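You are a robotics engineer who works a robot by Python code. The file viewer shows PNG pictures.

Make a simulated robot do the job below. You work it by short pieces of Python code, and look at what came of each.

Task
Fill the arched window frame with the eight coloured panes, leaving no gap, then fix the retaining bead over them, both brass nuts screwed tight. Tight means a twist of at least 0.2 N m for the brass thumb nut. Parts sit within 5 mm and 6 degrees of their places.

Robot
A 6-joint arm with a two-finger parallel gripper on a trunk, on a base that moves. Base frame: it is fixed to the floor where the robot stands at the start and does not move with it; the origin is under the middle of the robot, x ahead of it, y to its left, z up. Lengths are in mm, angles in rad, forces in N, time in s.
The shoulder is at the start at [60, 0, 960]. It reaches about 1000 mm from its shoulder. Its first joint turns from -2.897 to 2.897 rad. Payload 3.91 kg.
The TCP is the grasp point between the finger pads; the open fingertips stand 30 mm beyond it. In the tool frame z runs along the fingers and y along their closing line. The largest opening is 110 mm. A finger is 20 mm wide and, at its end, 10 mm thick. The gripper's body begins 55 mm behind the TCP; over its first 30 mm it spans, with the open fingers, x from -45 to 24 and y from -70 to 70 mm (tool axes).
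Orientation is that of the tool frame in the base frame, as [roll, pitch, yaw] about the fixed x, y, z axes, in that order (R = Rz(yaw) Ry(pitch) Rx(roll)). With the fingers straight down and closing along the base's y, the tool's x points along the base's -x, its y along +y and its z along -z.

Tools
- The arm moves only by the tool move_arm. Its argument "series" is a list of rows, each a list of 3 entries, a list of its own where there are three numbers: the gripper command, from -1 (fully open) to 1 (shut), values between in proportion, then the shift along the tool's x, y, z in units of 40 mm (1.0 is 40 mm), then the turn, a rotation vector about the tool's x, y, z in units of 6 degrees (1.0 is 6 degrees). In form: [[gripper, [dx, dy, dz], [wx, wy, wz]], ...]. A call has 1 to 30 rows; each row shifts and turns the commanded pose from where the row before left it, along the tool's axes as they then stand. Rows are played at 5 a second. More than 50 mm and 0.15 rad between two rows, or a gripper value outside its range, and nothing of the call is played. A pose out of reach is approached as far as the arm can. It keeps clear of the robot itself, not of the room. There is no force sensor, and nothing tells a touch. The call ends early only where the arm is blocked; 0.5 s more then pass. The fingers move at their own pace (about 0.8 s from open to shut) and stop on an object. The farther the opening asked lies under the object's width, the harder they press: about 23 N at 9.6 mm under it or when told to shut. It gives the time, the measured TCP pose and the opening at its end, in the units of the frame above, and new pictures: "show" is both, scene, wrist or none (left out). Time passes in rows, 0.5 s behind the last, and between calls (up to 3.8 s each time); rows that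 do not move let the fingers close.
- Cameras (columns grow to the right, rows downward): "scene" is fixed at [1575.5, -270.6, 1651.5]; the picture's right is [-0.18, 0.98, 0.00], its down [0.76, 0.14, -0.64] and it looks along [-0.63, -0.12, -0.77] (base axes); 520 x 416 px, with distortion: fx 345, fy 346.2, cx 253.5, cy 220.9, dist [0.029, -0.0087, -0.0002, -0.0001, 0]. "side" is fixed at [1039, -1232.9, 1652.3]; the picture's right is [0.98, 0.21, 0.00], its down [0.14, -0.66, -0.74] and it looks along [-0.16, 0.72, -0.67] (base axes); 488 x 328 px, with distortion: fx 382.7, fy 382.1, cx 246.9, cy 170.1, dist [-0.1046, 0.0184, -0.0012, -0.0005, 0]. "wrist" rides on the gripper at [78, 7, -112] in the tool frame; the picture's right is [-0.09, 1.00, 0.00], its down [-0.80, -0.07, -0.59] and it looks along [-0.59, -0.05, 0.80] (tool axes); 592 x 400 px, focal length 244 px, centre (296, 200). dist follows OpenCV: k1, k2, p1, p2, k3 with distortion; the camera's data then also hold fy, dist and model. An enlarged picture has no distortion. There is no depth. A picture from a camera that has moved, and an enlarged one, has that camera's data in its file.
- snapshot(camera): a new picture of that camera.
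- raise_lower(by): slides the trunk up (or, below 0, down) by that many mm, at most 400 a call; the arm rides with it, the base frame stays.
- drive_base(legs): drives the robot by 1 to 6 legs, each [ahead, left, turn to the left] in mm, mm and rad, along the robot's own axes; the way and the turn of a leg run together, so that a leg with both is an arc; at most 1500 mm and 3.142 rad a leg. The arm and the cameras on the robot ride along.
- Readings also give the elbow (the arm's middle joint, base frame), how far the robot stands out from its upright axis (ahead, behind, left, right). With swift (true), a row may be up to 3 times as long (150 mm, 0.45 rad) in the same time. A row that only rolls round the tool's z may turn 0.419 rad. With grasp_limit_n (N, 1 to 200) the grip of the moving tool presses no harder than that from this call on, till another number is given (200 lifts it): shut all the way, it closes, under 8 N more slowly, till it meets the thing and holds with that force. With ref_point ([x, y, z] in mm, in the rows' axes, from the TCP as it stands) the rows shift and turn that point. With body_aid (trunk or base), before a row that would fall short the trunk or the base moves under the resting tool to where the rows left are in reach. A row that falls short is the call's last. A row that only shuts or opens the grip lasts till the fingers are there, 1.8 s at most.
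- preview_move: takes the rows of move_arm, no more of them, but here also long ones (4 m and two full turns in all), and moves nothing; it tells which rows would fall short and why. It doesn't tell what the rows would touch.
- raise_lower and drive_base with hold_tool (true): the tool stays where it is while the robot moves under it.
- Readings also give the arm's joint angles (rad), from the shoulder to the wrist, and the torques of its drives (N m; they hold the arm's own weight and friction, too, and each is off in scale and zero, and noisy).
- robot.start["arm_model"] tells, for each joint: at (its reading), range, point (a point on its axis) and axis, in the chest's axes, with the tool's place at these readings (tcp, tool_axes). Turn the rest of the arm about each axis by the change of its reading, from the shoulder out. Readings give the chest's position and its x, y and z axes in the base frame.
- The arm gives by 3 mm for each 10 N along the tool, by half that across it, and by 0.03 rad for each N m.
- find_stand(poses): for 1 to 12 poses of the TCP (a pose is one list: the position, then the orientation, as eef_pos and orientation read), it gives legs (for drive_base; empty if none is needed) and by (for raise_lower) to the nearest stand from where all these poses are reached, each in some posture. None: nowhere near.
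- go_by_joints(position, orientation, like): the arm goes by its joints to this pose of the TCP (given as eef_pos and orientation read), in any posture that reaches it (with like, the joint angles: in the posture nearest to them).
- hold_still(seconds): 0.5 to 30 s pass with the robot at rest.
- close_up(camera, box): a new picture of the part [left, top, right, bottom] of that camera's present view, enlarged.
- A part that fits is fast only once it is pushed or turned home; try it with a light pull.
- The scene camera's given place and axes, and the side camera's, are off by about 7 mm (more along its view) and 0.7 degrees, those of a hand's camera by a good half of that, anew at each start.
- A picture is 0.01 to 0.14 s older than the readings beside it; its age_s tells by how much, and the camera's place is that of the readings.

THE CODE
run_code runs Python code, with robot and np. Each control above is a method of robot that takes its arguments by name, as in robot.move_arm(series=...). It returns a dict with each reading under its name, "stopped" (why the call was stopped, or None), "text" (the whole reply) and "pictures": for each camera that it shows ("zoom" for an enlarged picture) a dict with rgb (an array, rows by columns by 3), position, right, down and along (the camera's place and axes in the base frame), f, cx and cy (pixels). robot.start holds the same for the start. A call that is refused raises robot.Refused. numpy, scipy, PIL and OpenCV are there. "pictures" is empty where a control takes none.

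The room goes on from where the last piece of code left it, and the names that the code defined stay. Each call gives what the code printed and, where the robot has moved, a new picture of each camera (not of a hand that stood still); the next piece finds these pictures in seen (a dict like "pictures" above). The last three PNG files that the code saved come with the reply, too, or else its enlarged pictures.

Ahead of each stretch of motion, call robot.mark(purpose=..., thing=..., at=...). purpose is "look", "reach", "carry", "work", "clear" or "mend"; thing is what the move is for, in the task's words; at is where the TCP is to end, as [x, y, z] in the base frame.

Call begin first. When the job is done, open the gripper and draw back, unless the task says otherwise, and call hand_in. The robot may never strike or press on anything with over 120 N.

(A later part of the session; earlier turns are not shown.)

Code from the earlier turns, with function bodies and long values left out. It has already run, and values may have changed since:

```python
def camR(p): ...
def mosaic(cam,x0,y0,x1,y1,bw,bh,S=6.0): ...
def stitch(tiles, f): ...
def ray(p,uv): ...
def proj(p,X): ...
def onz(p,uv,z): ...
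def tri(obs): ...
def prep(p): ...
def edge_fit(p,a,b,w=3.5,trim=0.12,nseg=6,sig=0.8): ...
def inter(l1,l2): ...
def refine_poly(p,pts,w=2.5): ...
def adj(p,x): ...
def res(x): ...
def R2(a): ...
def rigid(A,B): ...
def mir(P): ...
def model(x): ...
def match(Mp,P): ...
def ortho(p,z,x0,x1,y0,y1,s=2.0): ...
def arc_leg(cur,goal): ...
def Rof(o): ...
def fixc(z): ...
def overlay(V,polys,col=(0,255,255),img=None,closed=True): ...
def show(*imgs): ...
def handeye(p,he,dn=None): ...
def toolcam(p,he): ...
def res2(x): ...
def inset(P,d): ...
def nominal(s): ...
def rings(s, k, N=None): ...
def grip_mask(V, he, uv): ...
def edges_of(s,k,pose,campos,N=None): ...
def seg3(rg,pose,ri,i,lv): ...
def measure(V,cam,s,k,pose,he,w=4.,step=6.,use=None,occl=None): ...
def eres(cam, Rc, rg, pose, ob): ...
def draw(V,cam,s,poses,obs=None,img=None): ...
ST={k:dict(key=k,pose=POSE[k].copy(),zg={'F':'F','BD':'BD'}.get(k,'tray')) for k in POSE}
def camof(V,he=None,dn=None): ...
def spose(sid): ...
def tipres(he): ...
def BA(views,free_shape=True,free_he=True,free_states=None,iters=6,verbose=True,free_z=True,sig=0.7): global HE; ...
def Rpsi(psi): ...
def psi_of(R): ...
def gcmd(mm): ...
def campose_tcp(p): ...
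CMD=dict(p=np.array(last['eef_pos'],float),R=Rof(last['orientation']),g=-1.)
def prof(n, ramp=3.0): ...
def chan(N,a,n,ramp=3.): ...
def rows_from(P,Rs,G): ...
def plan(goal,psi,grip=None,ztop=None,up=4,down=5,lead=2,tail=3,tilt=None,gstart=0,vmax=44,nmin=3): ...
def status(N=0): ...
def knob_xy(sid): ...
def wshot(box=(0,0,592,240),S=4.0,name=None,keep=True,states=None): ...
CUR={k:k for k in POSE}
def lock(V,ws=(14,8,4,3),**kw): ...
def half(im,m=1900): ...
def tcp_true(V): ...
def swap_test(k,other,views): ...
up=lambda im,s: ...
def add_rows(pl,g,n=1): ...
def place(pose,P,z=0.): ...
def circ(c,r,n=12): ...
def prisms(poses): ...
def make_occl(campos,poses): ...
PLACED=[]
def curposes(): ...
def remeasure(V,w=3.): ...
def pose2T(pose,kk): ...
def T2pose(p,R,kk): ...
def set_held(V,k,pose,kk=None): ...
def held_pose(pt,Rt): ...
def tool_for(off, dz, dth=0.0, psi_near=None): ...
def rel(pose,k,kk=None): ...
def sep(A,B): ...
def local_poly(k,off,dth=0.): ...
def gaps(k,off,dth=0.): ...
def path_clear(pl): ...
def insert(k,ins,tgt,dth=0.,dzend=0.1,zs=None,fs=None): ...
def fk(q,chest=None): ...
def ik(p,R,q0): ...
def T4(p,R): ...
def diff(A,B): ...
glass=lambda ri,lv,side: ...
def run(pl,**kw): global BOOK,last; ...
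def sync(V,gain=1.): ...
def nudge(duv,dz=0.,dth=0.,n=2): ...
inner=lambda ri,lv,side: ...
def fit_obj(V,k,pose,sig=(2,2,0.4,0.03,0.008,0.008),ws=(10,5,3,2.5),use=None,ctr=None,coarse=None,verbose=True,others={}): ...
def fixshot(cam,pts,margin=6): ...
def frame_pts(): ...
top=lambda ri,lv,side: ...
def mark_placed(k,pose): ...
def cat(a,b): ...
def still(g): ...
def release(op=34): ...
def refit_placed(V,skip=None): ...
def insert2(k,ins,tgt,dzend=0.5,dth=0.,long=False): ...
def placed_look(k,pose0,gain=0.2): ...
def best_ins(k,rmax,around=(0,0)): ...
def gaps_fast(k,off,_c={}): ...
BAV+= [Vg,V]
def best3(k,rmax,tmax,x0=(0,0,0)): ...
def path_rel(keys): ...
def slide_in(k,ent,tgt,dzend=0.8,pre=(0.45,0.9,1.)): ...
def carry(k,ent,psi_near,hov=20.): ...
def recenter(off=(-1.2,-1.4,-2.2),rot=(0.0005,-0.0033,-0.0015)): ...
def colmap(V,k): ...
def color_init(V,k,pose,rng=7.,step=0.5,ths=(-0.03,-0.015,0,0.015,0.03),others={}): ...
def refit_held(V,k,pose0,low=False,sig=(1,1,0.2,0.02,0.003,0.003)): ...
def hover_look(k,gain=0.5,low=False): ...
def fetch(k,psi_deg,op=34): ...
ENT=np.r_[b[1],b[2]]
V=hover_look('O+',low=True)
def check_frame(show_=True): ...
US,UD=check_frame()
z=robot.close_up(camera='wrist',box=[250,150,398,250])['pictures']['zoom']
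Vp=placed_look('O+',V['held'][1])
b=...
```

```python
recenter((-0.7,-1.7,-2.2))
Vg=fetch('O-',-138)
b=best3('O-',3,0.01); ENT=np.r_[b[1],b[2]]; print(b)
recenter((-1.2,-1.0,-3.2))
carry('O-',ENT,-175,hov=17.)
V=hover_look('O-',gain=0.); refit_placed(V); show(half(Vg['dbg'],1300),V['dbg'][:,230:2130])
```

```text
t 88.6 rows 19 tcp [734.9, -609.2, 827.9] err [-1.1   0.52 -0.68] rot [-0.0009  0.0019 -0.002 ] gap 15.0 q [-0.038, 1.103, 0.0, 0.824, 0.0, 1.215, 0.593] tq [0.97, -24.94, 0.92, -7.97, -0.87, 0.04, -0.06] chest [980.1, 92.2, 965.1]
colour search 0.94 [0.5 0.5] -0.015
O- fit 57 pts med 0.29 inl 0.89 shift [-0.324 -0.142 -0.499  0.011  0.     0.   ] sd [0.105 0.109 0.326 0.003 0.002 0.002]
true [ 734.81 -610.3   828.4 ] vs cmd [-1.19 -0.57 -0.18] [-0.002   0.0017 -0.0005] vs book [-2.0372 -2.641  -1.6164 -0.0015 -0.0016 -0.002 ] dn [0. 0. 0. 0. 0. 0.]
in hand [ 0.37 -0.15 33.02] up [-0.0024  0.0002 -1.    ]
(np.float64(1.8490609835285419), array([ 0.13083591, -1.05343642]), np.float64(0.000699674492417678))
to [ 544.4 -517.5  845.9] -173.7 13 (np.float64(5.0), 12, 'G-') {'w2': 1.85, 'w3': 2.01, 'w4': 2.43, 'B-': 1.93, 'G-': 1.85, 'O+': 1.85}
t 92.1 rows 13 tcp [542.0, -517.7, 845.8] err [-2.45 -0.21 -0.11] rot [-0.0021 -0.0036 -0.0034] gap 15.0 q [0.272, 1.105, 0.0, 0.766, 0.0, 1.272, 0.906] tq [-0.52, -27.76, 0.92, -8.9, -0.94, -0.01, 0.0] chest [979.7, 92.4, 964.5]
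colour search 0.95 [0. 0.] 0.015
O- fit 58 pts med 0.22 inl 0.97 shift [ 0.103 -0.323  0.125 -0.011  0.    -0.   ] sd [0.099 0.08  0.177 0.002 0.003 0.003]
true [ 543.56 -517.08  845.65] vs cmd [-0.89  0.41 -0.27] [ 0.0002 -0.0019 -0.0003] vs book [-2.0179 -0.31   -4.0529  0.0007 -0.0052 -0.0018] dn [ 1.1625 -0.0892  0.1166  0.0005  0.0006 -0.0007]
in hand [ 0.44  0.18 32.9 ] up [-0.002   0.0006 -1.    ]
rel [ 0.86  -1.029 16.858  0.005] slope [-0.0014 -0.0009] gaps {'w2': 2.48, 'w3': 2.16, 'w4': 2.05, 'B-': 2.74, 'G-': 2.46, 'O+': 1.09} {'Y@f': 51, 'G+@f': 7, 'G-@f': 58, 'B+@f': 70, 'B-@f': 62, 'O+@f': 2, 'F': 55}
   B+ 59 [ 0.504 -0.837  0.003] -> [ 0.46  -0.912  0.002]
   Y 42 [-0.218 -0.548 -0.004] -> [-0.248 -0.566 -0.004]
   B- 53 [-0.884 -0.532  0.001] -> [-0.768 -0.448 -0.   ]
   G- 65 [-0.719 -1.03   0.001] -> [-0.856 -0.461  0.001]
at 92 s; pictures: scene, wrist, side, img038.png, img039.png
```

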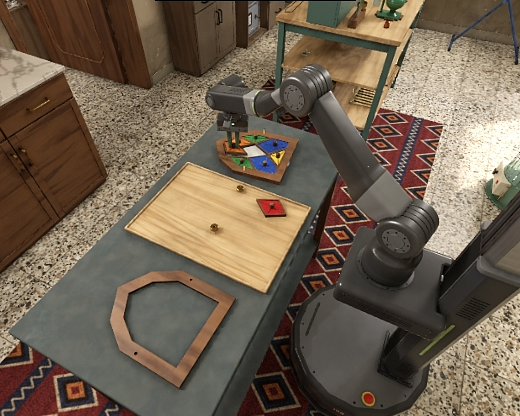

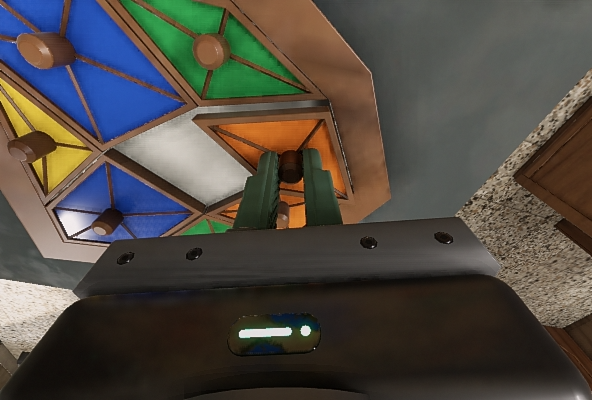

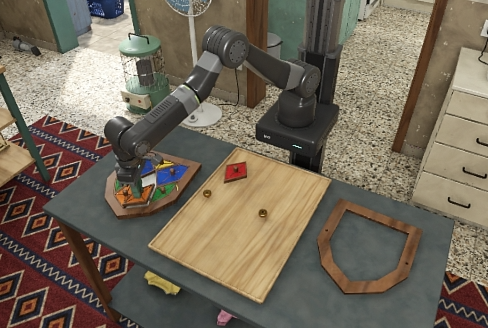

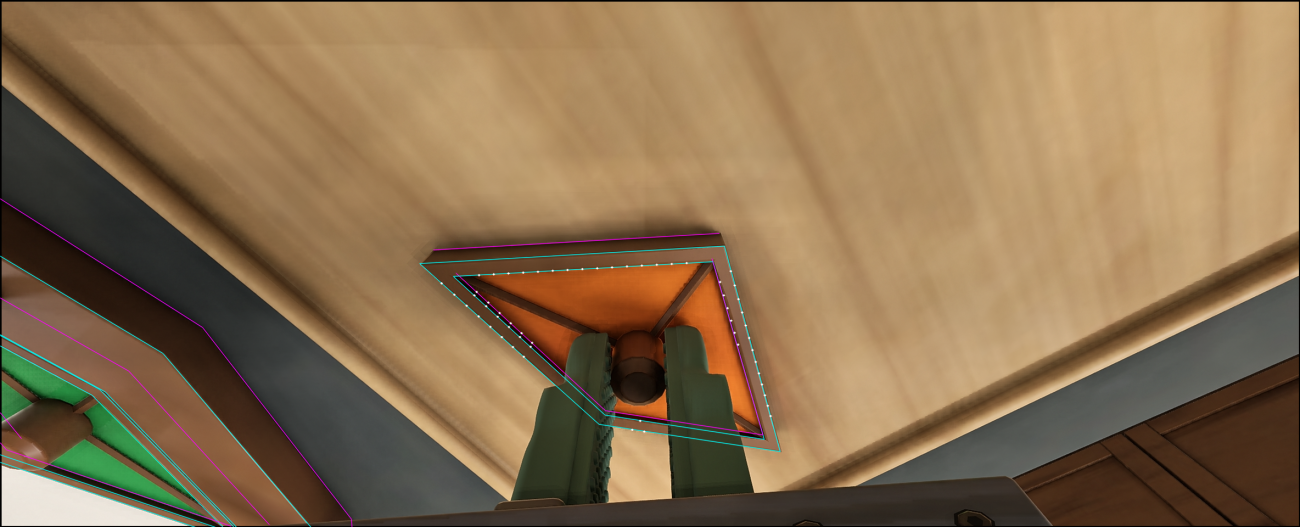

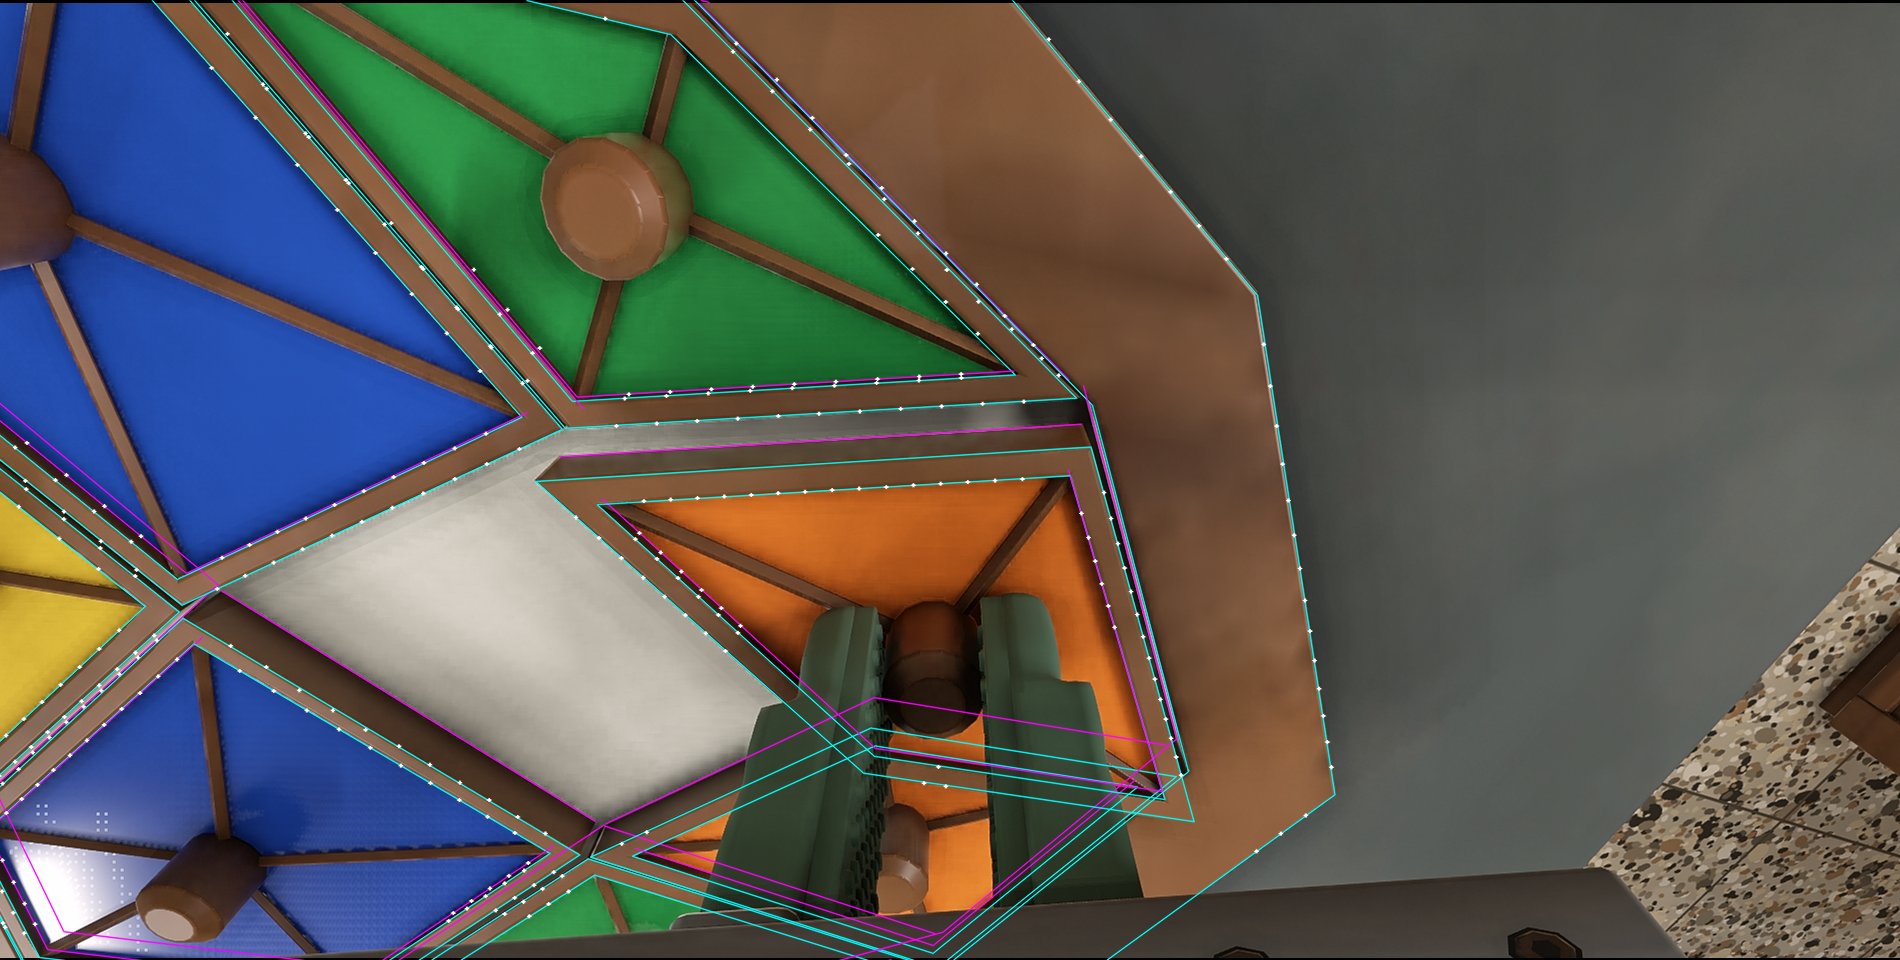

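```python
BAV.append(V)
for V_ in BAV:
    if V_['kind']=='wrist': V_['sig']=(0.9,0.002)
    remeasure(V_,3)
sd=BA(BAV,iters=4)
for j in PLACED: print(j,rel(spose(CUR[j]),j).round(3))
pose,ob=refit_held(V,'O-',held_pose(*tcp_true(V))); set_held(V,'O-',pose); r_=rel(pose,'O-'); print(r_.round(3),gaps('O-',r_[:2],r_[3]))
sync(V,0.5)
b=best3('O-',3,0.01); print(b)
z0=rel(held_pose(CMD['p'],CMD['R']),'O-')[2]
run(insert('O-',b[1],(-1.1,-0.1),zs=[z0-1,z0-2.6,12.2,9.8,6.5,3.5,1.5,0.6,0.3],fs=[0,0,0,0,0.1,0.45,0.8,0.97,1]))
V=hover_look('O-',low=True); refit_placed(V); show(V['dbg'][:,230:2130])
```

```text
median px [0.15 0.21 0.26 0.31 0.18 0.26 0.23 0.48 0.54 0.4  0.27 0.26 0.63 0.82 0.34 0.15 0.18 0.3  0.29 0.41 0.28 0.17 0.24 0.23 0.24]
{'w': 101.93, 'h1': 71.92, 'b': 60.02, 'ya': 59.94, 'rx': 43.96, 'ry': 127.9, 'rt': 182.71, 'hs': 144.69, 'ax': 63.88, 'ay': 207.84, 'H': 245.7, 'd': 0.42, 'df': 0.67, 'rw': 4.01, 'gd': 2.52, 'pt': 11.49, 'fo': 27.71, 'fd': 12.08, 'ft': 17.71, 'bi': 4.88, 'bo': 27.7, 'bt': 10.0}
HE [-2.818   1.4723  1.6083 -0.0077 -0.0028 -0.0036] sd [0.293  0.2328 0.6468 0.0005 0.0006 0.0014]
Z {'F': 795.61, 'BD': 787.58, 'tray': 795.61, 'inframe': 795.71}
B+ [ 0.609 -0.823  0.095  0.004]
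Y [-0.146 -0.639  0.095 -0.003]
B- [-0.877 -0.62   0.095 -0.   ]
G+ [0.818 0.004 0.095 0.003]
G- [-0.872 -0.404  0.095  0.002]
O+ [ 1.043 -0.157  0.095 -0.001]
colour search 0.94 [0.  0.5] 0.015
O- fit 58 pts med 0.1 inl 1.0 shift [ 0.021 -0.457  0.063 -0.016  0.     0.   ] sd [0.095 0.076 0.171 0.002 0.003 0.003]
in hand [ 0.46  0.14 32.83] up [-0.0017  0.0007 -1.    ]
[ 0.848 -0.939 17.143  0.003] {'w2': 2.41, 'w3': 2.16, 'w4': 1.9, 'B-': 2.49, 'G-': 2.4, 'O+': 0.99}
true [ 543.21 -517.4   845.59] vs cmd [-1.24  0.09 -0.33] [ 0.0004 -0.0027 -0.0007] vs book [-2.3658 -0.6331 -4.1114  0.0009 -0.006  -0.0022] dn [ 0.7281 -0.4596  0.1178  0.0006 -0.0002 -0.0011]
(np.float64(1.7404351005332737), array([ 0.10969372, -0.87654396]), np.float64(0.0018714008285404427))
t 94.0 rows 9 tcp [543.5, -520.1, 829.5] err [-1.56 -1.58  0.75] rot [-0.0016 -0.0029  0.0007] gap 15.0 q [0.269, 1.126, 0.0, 0.773, 0.0, 1.246, 0.909] tq [-0.48, -27.75, 1.01, -8.91, -0.81, -0.07, -0.06] chest [979.7, 92.4, 964.5]
colour search 0.95 [ 0.  -0.5] 0
O- fit 34 pts med 0.12 inl 1.0 shift [ 0.002  0.525  0.025 -0.001  0.    -0.   ] sd [0.113 0.183 0.192 0.004 0.003 0.003]
true [ 544.28 -519.28  829.09] vs cmd [-0.78 -0.76  0.34] [ 0.0015 -0.0025  0.0028] vs book [-2.4456 -1.4289 -3.6054  0.0022 -0.0072  0.0009] dn [ 0.6486  0.9257  0.4506  0.0014 -0.0017  0.0011]
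in hand [ 0.47  0.12 32.81] up [-0.0016  0.0008 -1.    ]
rel [-0.533  0.69   0.665  0.002] slope [-0.0021 -0.002 ] gaps {'w2': 0.38, 'w3': 0.14, 'w4': 1.2, 'B-': 2.14, 'G-': 1.49, 'O+': 2.38} {'Y@f': 42, 'G-@f': 73, 'B+@f': 49, 'B-@f': 56, 'O+@f': 4, 'F': 41}
   B+ 38 [ 0.609 -0.823  0.004] -> [ 0.416 -1.22   0.004]
   Y 31 [-0.146 -0.639 -0.003] -> [-0.152 -0.633 -0.003]
   B- 47 [-0.877 -0.62  -0.   ] -> [-0.73  -0.477 -0.   ]
   G- 66 [-0.872 -0.404  0.002] -> [-0.859 -0.336  0.002]
at 94 s; pictures: scene, wrist, side, img040.png
```

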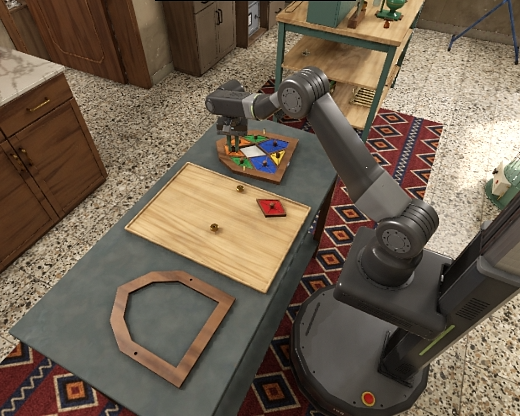

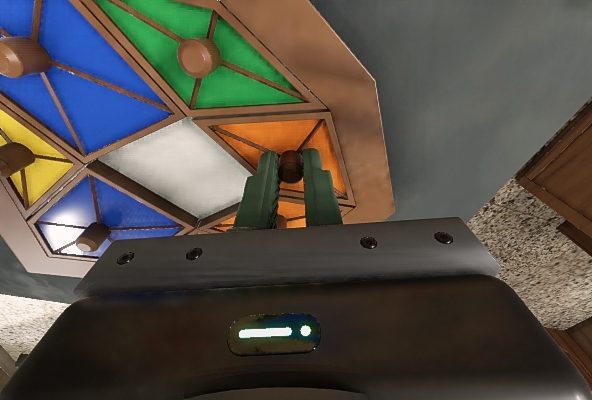

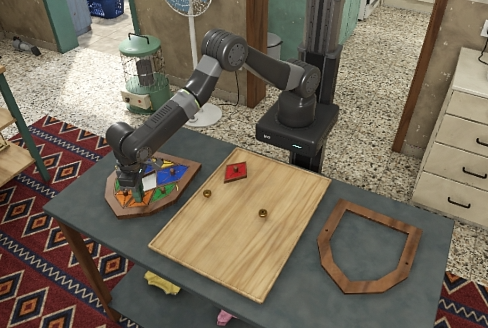

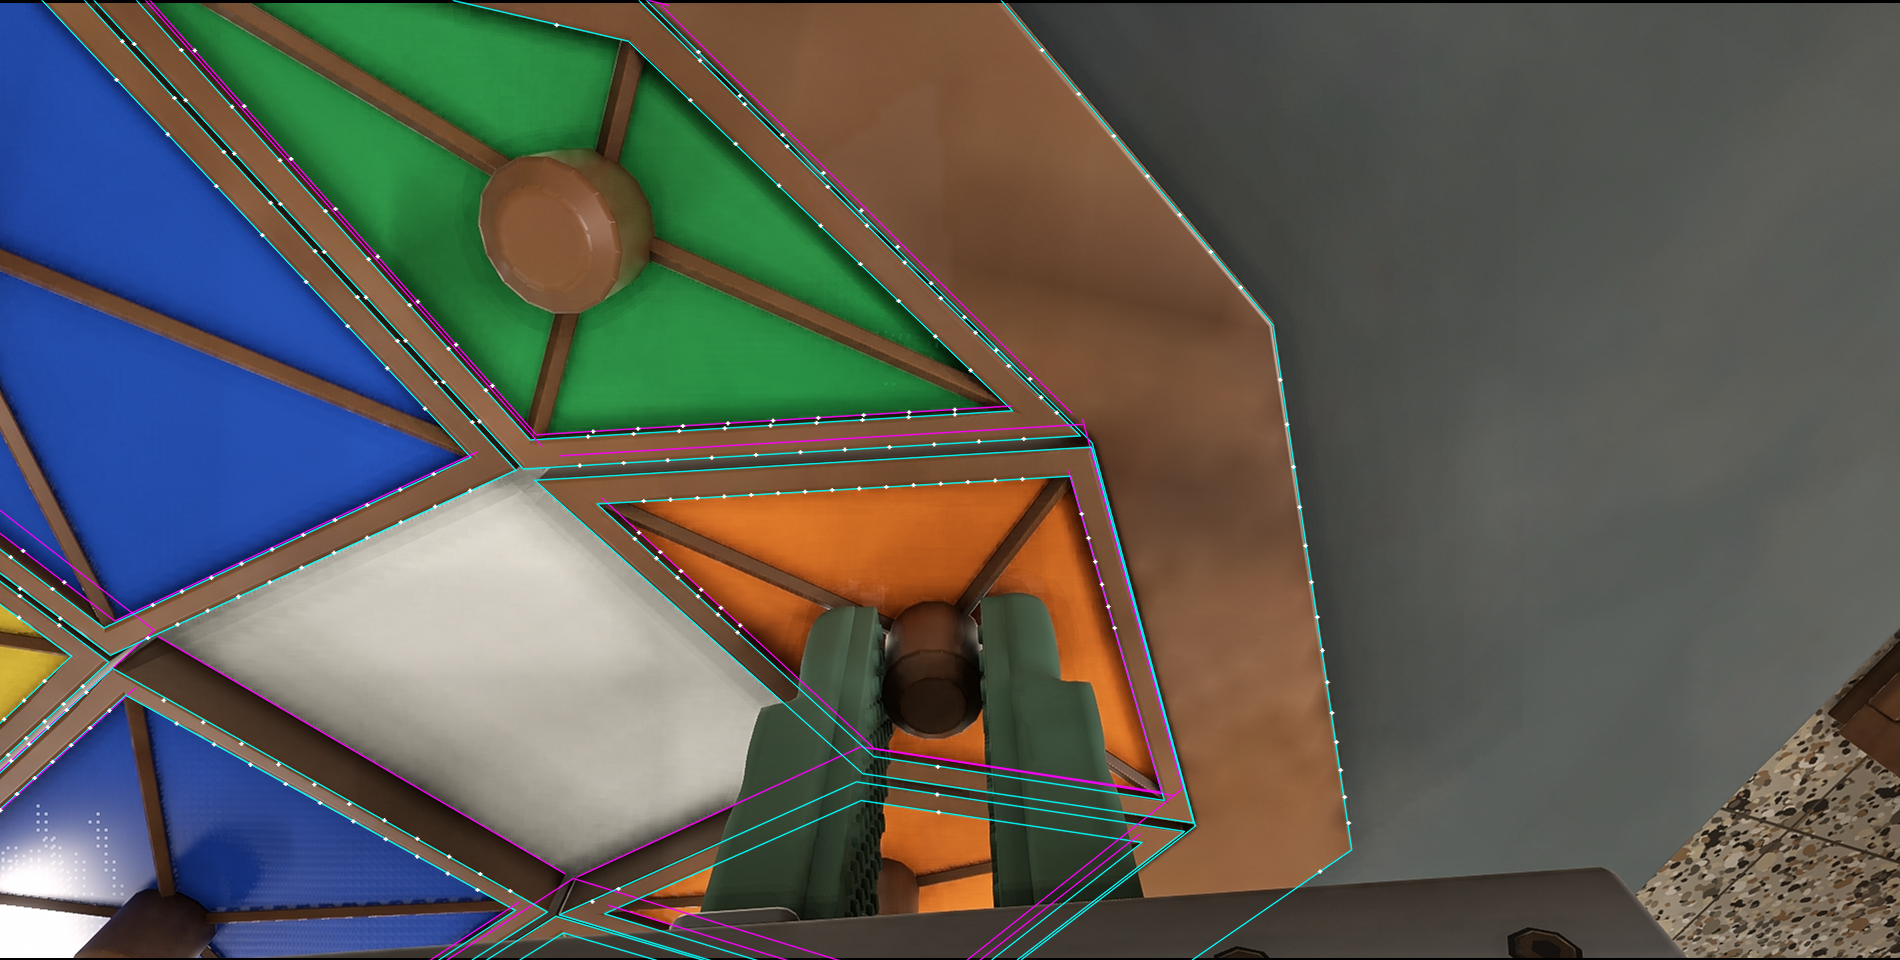

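```python
BAV.append(V); ST['B+@f']['pose'][:2]+=R2(spose('F')[3])@np.array([0.2,0.4])
run(still(gcmd(34)))
Vp=placed_look('O-',V['held'][1]); BAV.append(Vp)
recenter((-0.8,-2.0,-1.3))
Vg=fetch('R',-62)
b=best3('R',3,0.01); ENT=np.r_[b[1],b[2]]; print(b)
recenter((-1.7,-0.8,-3.0),rot=(0.0005,-0.0045,-0.0015))
carry('R',ENT,-227,hov=17.)
V=hover_look('R',gain=0.); refit_placed(V); show(half(Vg['dbg'],1300),V['dbg'][:,230:2130])
```

```text
t 94.8 rows 1 tcp [543.2, -520.5, 829.3] err [-1.47 -1.6   0.38] rot [-0.0024 -0.0016 -0.0007] gap 33.9 q [0.271, 1.127, 0.0, 0.77, 0.0, 1.244, 0.909] tq [-0.28, -27.44, 0.91, -8.81, -0.82, 0.0, -0.07] chest [979.7, 92.5, 964.5]
O- fit 36 pts med 0.07 inl 1.0 shift [-0.351 -0.234  0.011 -0.001  0.     0.   ] sd [0.134 0.21  0.265 0.003 0.001 0.001]
true [ 543.9  -519.72  828.83] vs cmd [-0.77 -0.82 -0.08] [ 0.0001 -0.0008  0.0014] vs book [-2.8271 -1.8691 -3.8563  0.0016 -0.0067  0.0009] dn [ 0.618   0.8561  0.3621  0.0017 -0.0018  0.001 ]
placed O- [-0.226  0.98   0.106  0.   ] {'w2': 0.49, 'w3': 0.11, 'w4': 0.78, 'B-': 2.3, 'G-': 1.75, 'O+': 2.09}
t 100.2 rows 24 tcp [804.5, -330.2, 827.2] err [-0.58  0.2  -1.11] rot [ 0.0003 -0.0005 -0.0005] gap 14.9 q [-0.035, 0.62, 0.0, 1.852, 0.002, 0.674, -0.74] tq [-0.2, -13.63, 0.74, -3.62, -0.28, 0.17, -0.08] chest [981.6, 93.4, 964.9]
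colour search 0.91 [ 0. -1.] -0.015
R fit 59 pts med 0.07 inl 0.88 shift [ 0.083 -0.09  -0.044  0.016  0.    -0.   ] sd [0.071 0.101 0.227 0.003 0.002 0.002]
true [ 804.19 -329.78  827.57] vs cmd [-0.89  0.62 -0.74] [-0.0023 -0.0002  0.0018] vs book [-1.3909 -1.7689 -1.0898 -0.0018 -0.0035  0.0003] dn [0. 0. 0. 0. 0. 0.]
in hand [-1.   -0.44 32.01] up [-0.002  -0.0009 -1.    ]
(np.float64(1.5129056441383415), array([-0.05603481, -0.03444   ]), np.float64(-0.002418196580166581))
to [ 529.3 -449.   844.6] -227.1 28 (np.float64(4.9), 27, 'Y') {'B+': 1.57, 'Y': 1.51, 'B-': 1.51, 'G+': 1.77, 'G-': 1.75, 'O+': 1.51, 'O-': 1.51}
t 106.1 rows 28 tcp [527.6, -450.2, 845.1] err [-1.7  -1.15  0.48] rot [-0.003   0.0047 -0.0018] gap 14.9 q [0.346, 1.007, 0.0, 0.972, -0.005, 1.162, 1.765] tq [-0.31, -25.84, 0.89, -8.59, -0.87, -0.08, -0.05] chest [978.0, 92.3, 965.6]
colour search 0.92 [-0.5  0. ] 0
R fit 58 pts med 0.09 inl 0.88 shift [ 0.474 -0.024 -0.026  0.001  0.    -0.   ] sd [0.073 0.087 0.156 0.003 0.003 0.003]
true [ 528.31 -449.97  844.82] vs cmd [-0.99 -0.92  0.21] [-0.0009  0.0027  0.0021] vs book [-2.9563 -1.322  -4.0892 -0.0004 -0.0018  0.0006] dn [ 0.4647 -0.2819 -0.1185 -0.0009 -0.0005  0.0012]
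in hand [-1.   -0.4  32.03] up [-0.0017 -0.0007 -1.    ]
rel [ 0.868  1.115 17.18   0.   ] slope [0.0026 0.0011] gaps {'B+': 1.49, 'Y': 2.84, 'B-': 3.01, 'G+': 1.19, 'G-': 2.89, 'O+': 0.11, 'O-': 1.58} {'Y@f': 39, 'G+@f': 43, 'G-@f': 61, 'B-@f': 106, 'O-@f': 64, 'O+@f': 70, 'F': 113}
   Y 32 [-0.152 -0.633 -0.003] -> [-0.087 -0.555 -0.003]
   B- 102 [-0.73  -0.477 -0.   ] -> [-0.796 -0.516  0.001]
   G+ 36 [0.818 0.004 0.003] -> [0.732 0.093 0.003]
   G- 50 [-0.859 -0.336  0.002] -> [-0.815 -0.54   0.002]
   O+ 66 [ 1.043 -0.157 -0.001] -> [ 1.08  -0.171 -0.002]
   O- 57 [-0.226  0.98   0.   ] -> [-0.245  0.934  0.001]
at 106 s; pictures: scene, wrist, side, img041.png, img042.png
```

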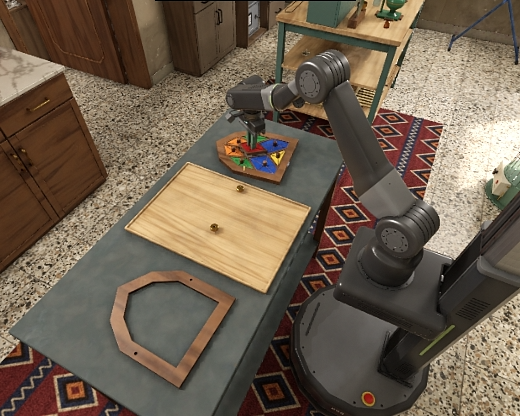

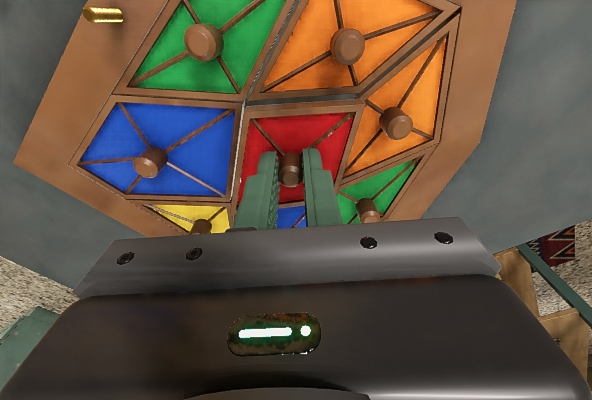

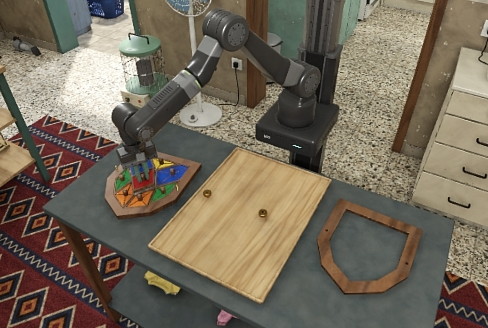

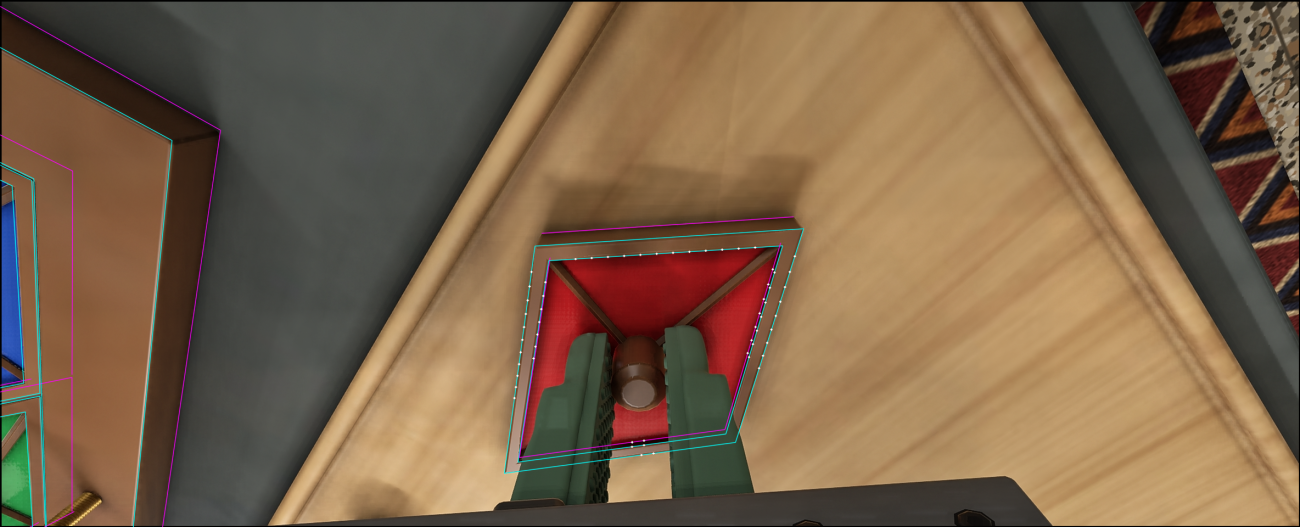

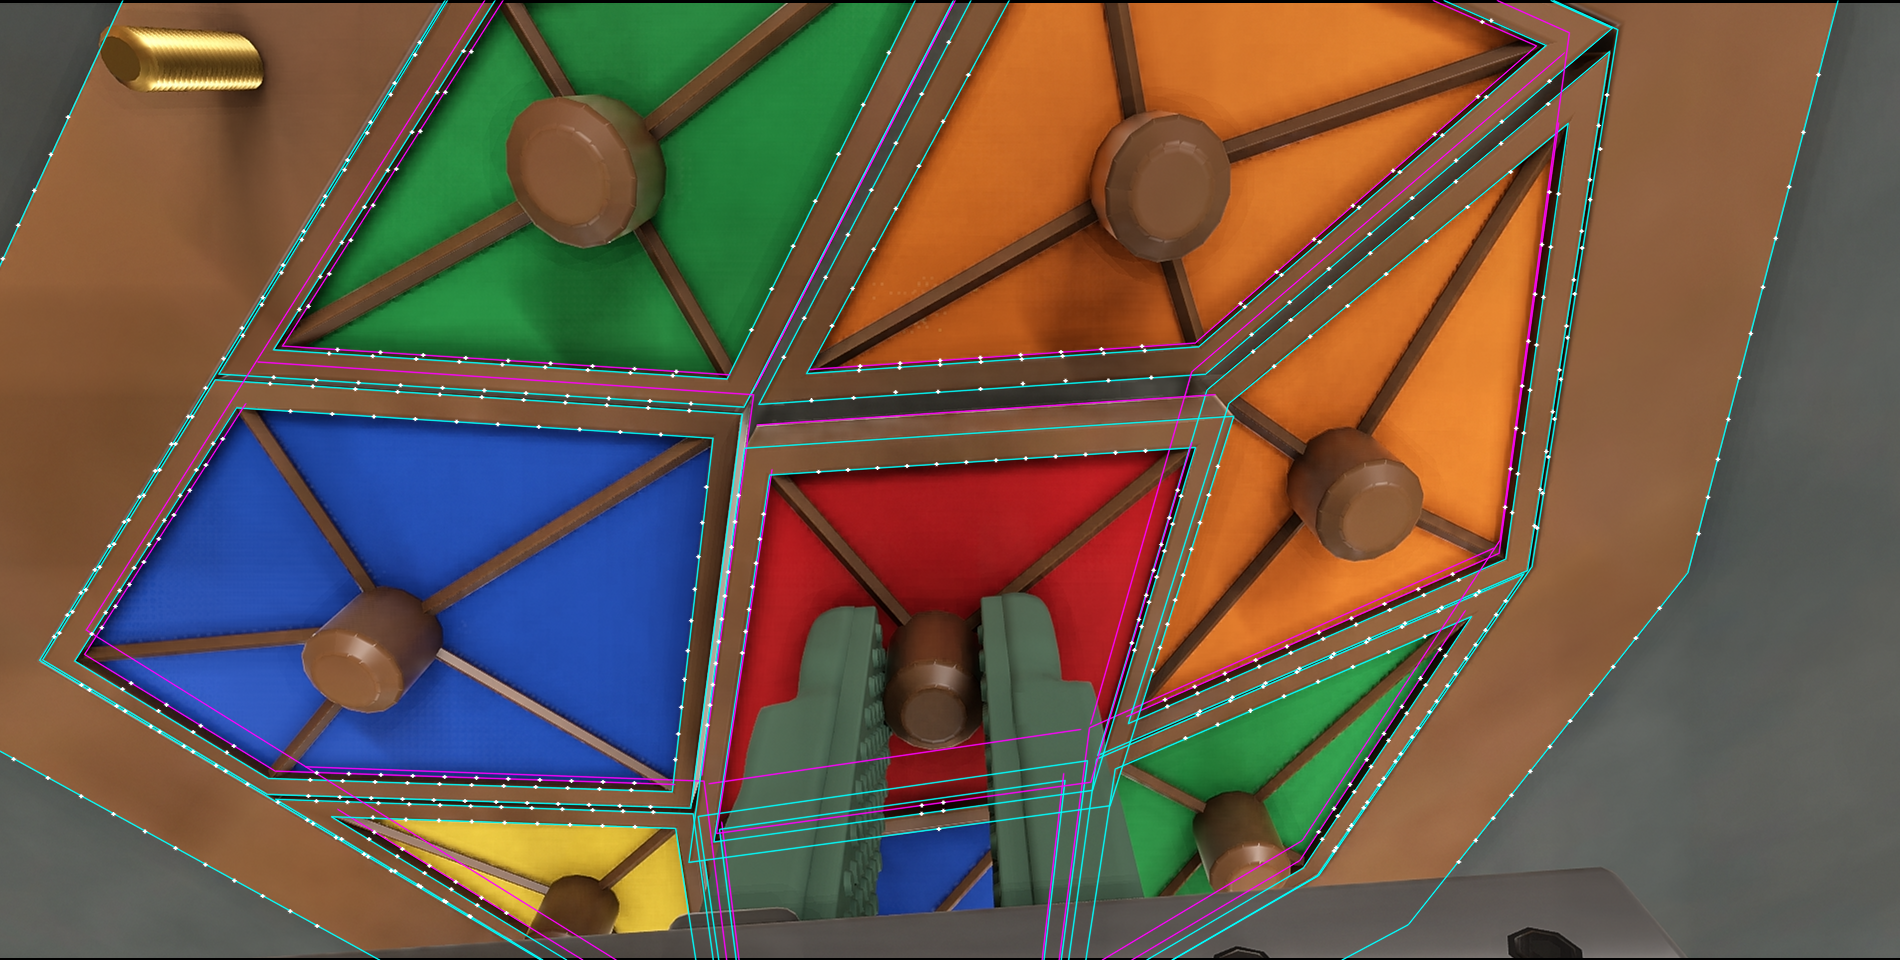

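```python
BAV.append(V)
sync(V,0.75)
b=best3('R',3,0.004); print(b); ENT=np.r_[b[1],b[2]]
z0=rel(held_pose(CMD['p'],CMD['R']),'R')[2]
run(insert('R',ENT[:2],ENT[:2],zs=[z0-1.2,z0-2.8,13.6],fs=[0,0,0]))
V=hover_look('R',gain=0.,low=True); show(V['dbg'][:,230:2130])
```

```text
true [ 528.31 -449.97  844.82] vs cmd [-0.99 -0.92  0.21] [-0.0009  0.0027  0.0021] vs book [-2.9563 -1.322  -4.0892 -0.0004 -0.0018  0.0006] dn [ 0.4647 -0.2819 -0.1185 -0.0009 -0.0005  0.0012]
(np.float64(1.492733432435898), array([-0.01907411, -0.06655304]), np.float64(-0.0033999744496708527))
t 106.8 rows 3 tcp [529.7, -449.6, 842.6] err [ 0.41 -0.63  1.36] rot [-0.0027  0.0047 -0.0025] gap 14.9 q [0.344, 1.007, 0.0, 0.981, -0.005, 1.154, 1.765] tq [-0.13, -25.28, 0.84, -9.07, -0.85, 0.07, -0.07] chest [978.0, 92.3, 965.6]
colour search 0.93 [0. 0.] 0
R fit 37 pts med 0.07 inl 0.81 shift [ 0.032  0.007  0.02  -0.     0.    -0.   ] sd [0.144 0.103 0.191 0.004 0.003 0.003]
true [ 530.08 -449.17  842.45] vs cmd [ 0.79 -0.2   1.21] [-0.0007  0.0026  0.0008] vs book [-1.9155 -1.2919 -2.9311 -0.0009  0.0001  0.0008] dn [ 1.5357  0.1516  0.0294  0.0012 -0.0001  0.0011]
in hand [-0.99 -0.43 32.01] up [-0.0017 -0.0007 -1.    ]
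rel [-0.778  0.025 14.828  0.   ] slope [0.0025 0.0011] gaps {'B+': 2.27, 'Y': 1.93, 'B-': 1.13, 'G+': 2.41, 'G-': 1.03, 'O+': 2.02, 'O-': 0.93} {'Y@f': 36, 'G+@f': 43, 'G-@f': 61, 'B-@f': 105, 'O-@f': 47, 'O+@f': 71, 'F': 110}
at 107 s; pictures: scene, wrist, side, img043.png
```

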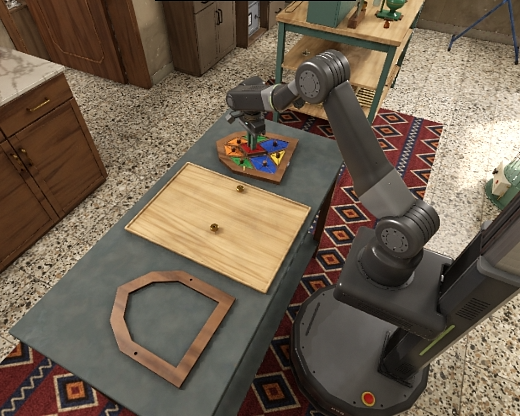

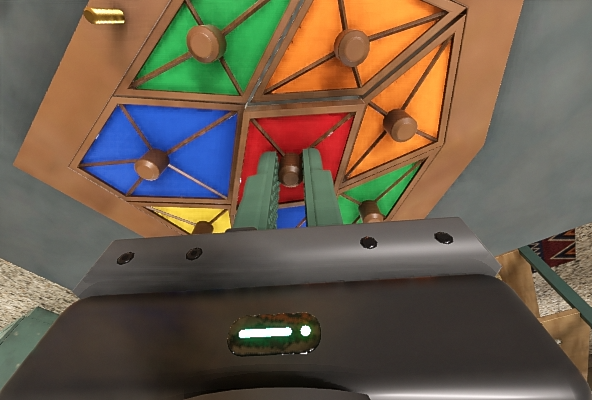

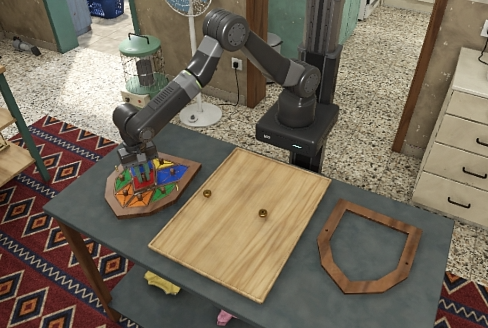

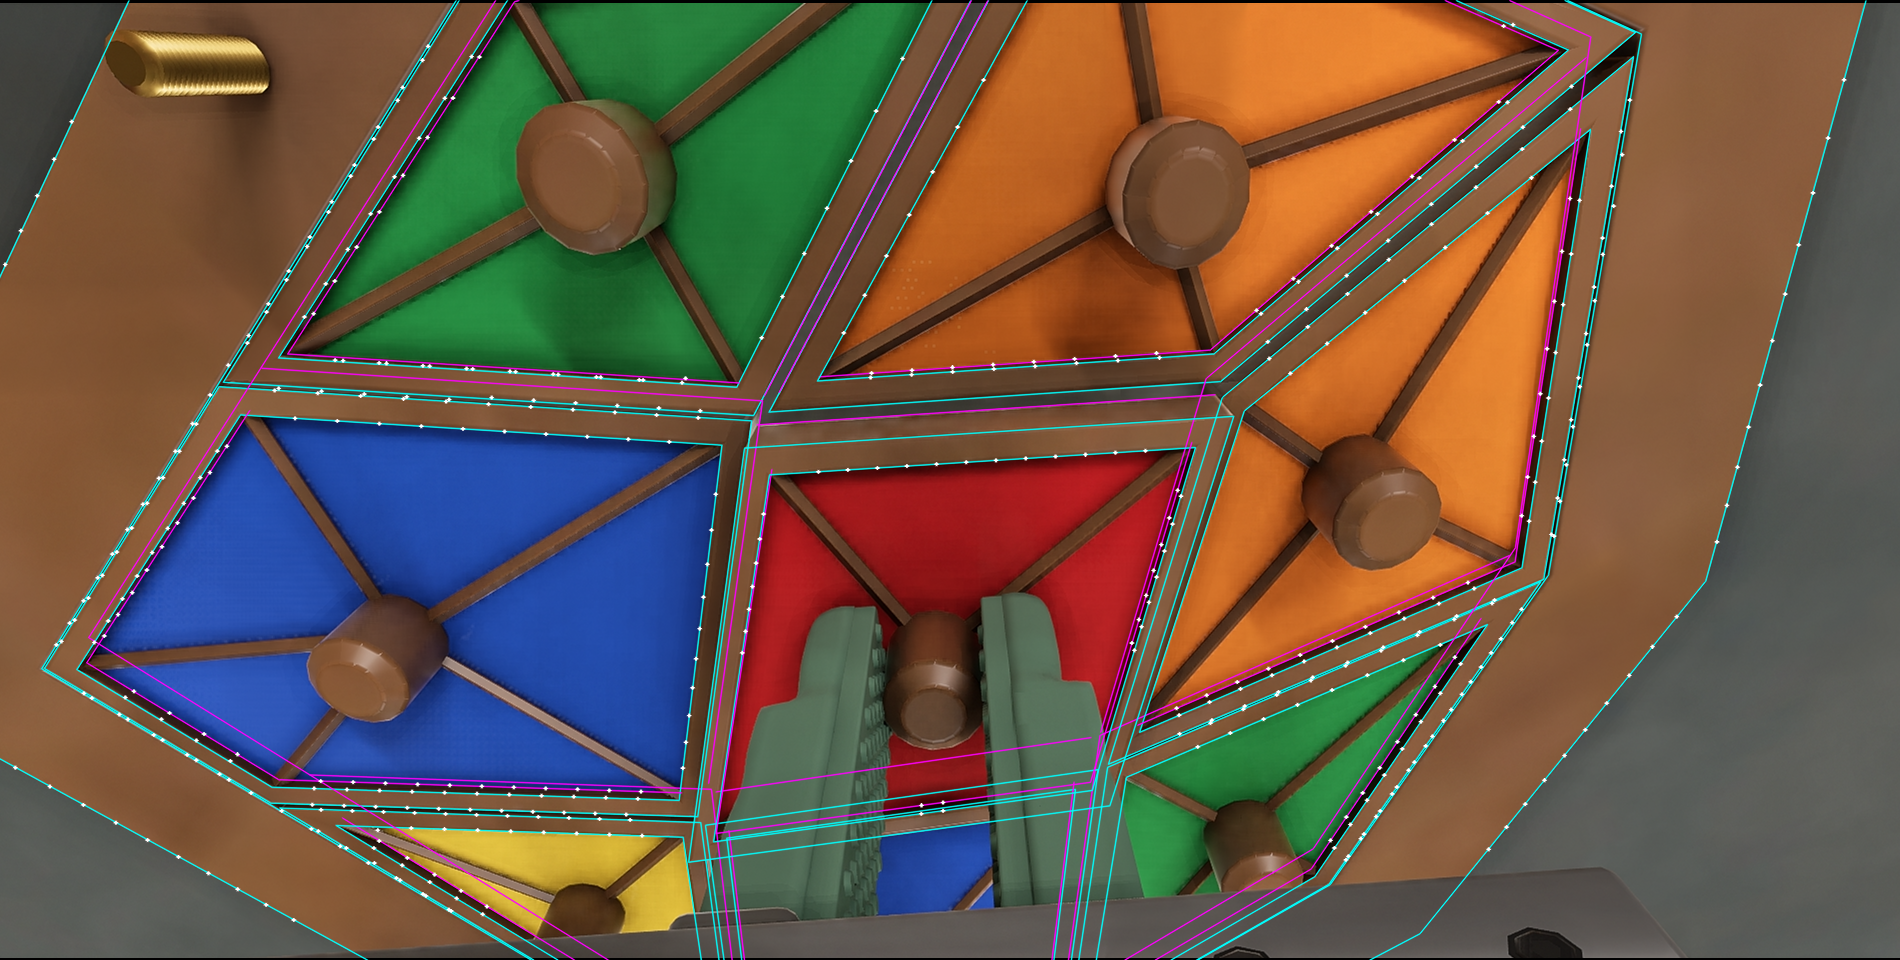

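```python
BAV.append(V)
e=ENT[:2]+[0.15,0]
run(insert('R',e,e,zs=[12,9.8,7,4,1.5,0.2,-0.2],fs=[0]*7))
V=hover_look('R',gain=0.3,low=True); refit_placed(V); show(V['dbg'][:,230:2130])
```

```text
t 108.5 rows 7 tcp [530.0, -448.3, 827.6] err [0.89 0.66 0.18] rot [-0.0027  0.0048 -0.003 ] gap 14.9 q [0.346, 1.026, 0.0, 0.988, -0.005, 1.127, 1.765] tq [-0.24, -26.2, 0.93, -8.32, -0.95, -0.08, -0.02] chest [978.0, 92.3, 965.6]
colour search 0.95 [-0.5  0. ] 0
R fit 37 pts med 0.05 inl 0.81 shift [ 0.491 -0.011  0.011  0.     0.    -0.   ] sd [0.145 0.104 0.191 0.004 0.003 0.003]
true [ 529.23 -449.    827.98] vs cmd [ 0.12 -0.05  0.56] [-0.0011  0.0027  0.0001] vs book [-2.5449 -1.1426 -3.5785 -0.0013  0.0002  0.0002] dn [ 0.8878  1.1516  0.5809 -0.0003  0.0003  0.001 ]
in hand [-0.98 -0.42 32.  ] up [-0.0017 -0.0007 -1.    ]
rel [0.089 0.02  0.372 0.   ] slope [0.0025 0.0015] gaps {'B+': 1.54, 'Y': 1.41, 'B-': 1.86, 'G+': 1.56, 'G-': 1.87, 'O+': 1.34, 'O-': 1.61} {'Y@f': 27, 'G+@f': 38, 'G-@f': 61, 'B+@f': 2, 'B-@f': 113, 'O-@f': 61, 'O+@f': 83, 'F': 94}
   Y 22 [-0.087 -0.555 -0.003] -> [-0.108 -0.503 -0.003]
   B- 102 [-0.796 -0.516  0.001] -> [-0.811 -0.547  0.001]
   G+ 33 [0.732 0.093 0.003] -> [0.714 0.071 0.002]
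   G- 49 [-0.815 -0.54   0.002] -> [-0.803 -0.693  0.002]
   O+ 77 [ 1.08  -0.171 -0.002] -> [ 1.076 -0.199 -0.003]
   O- 56 [-0.245  0.934  0.001] -> [-0.245  0.946  0.001]
at 109 s; pictures: scene, wrist, side, img044.png
```

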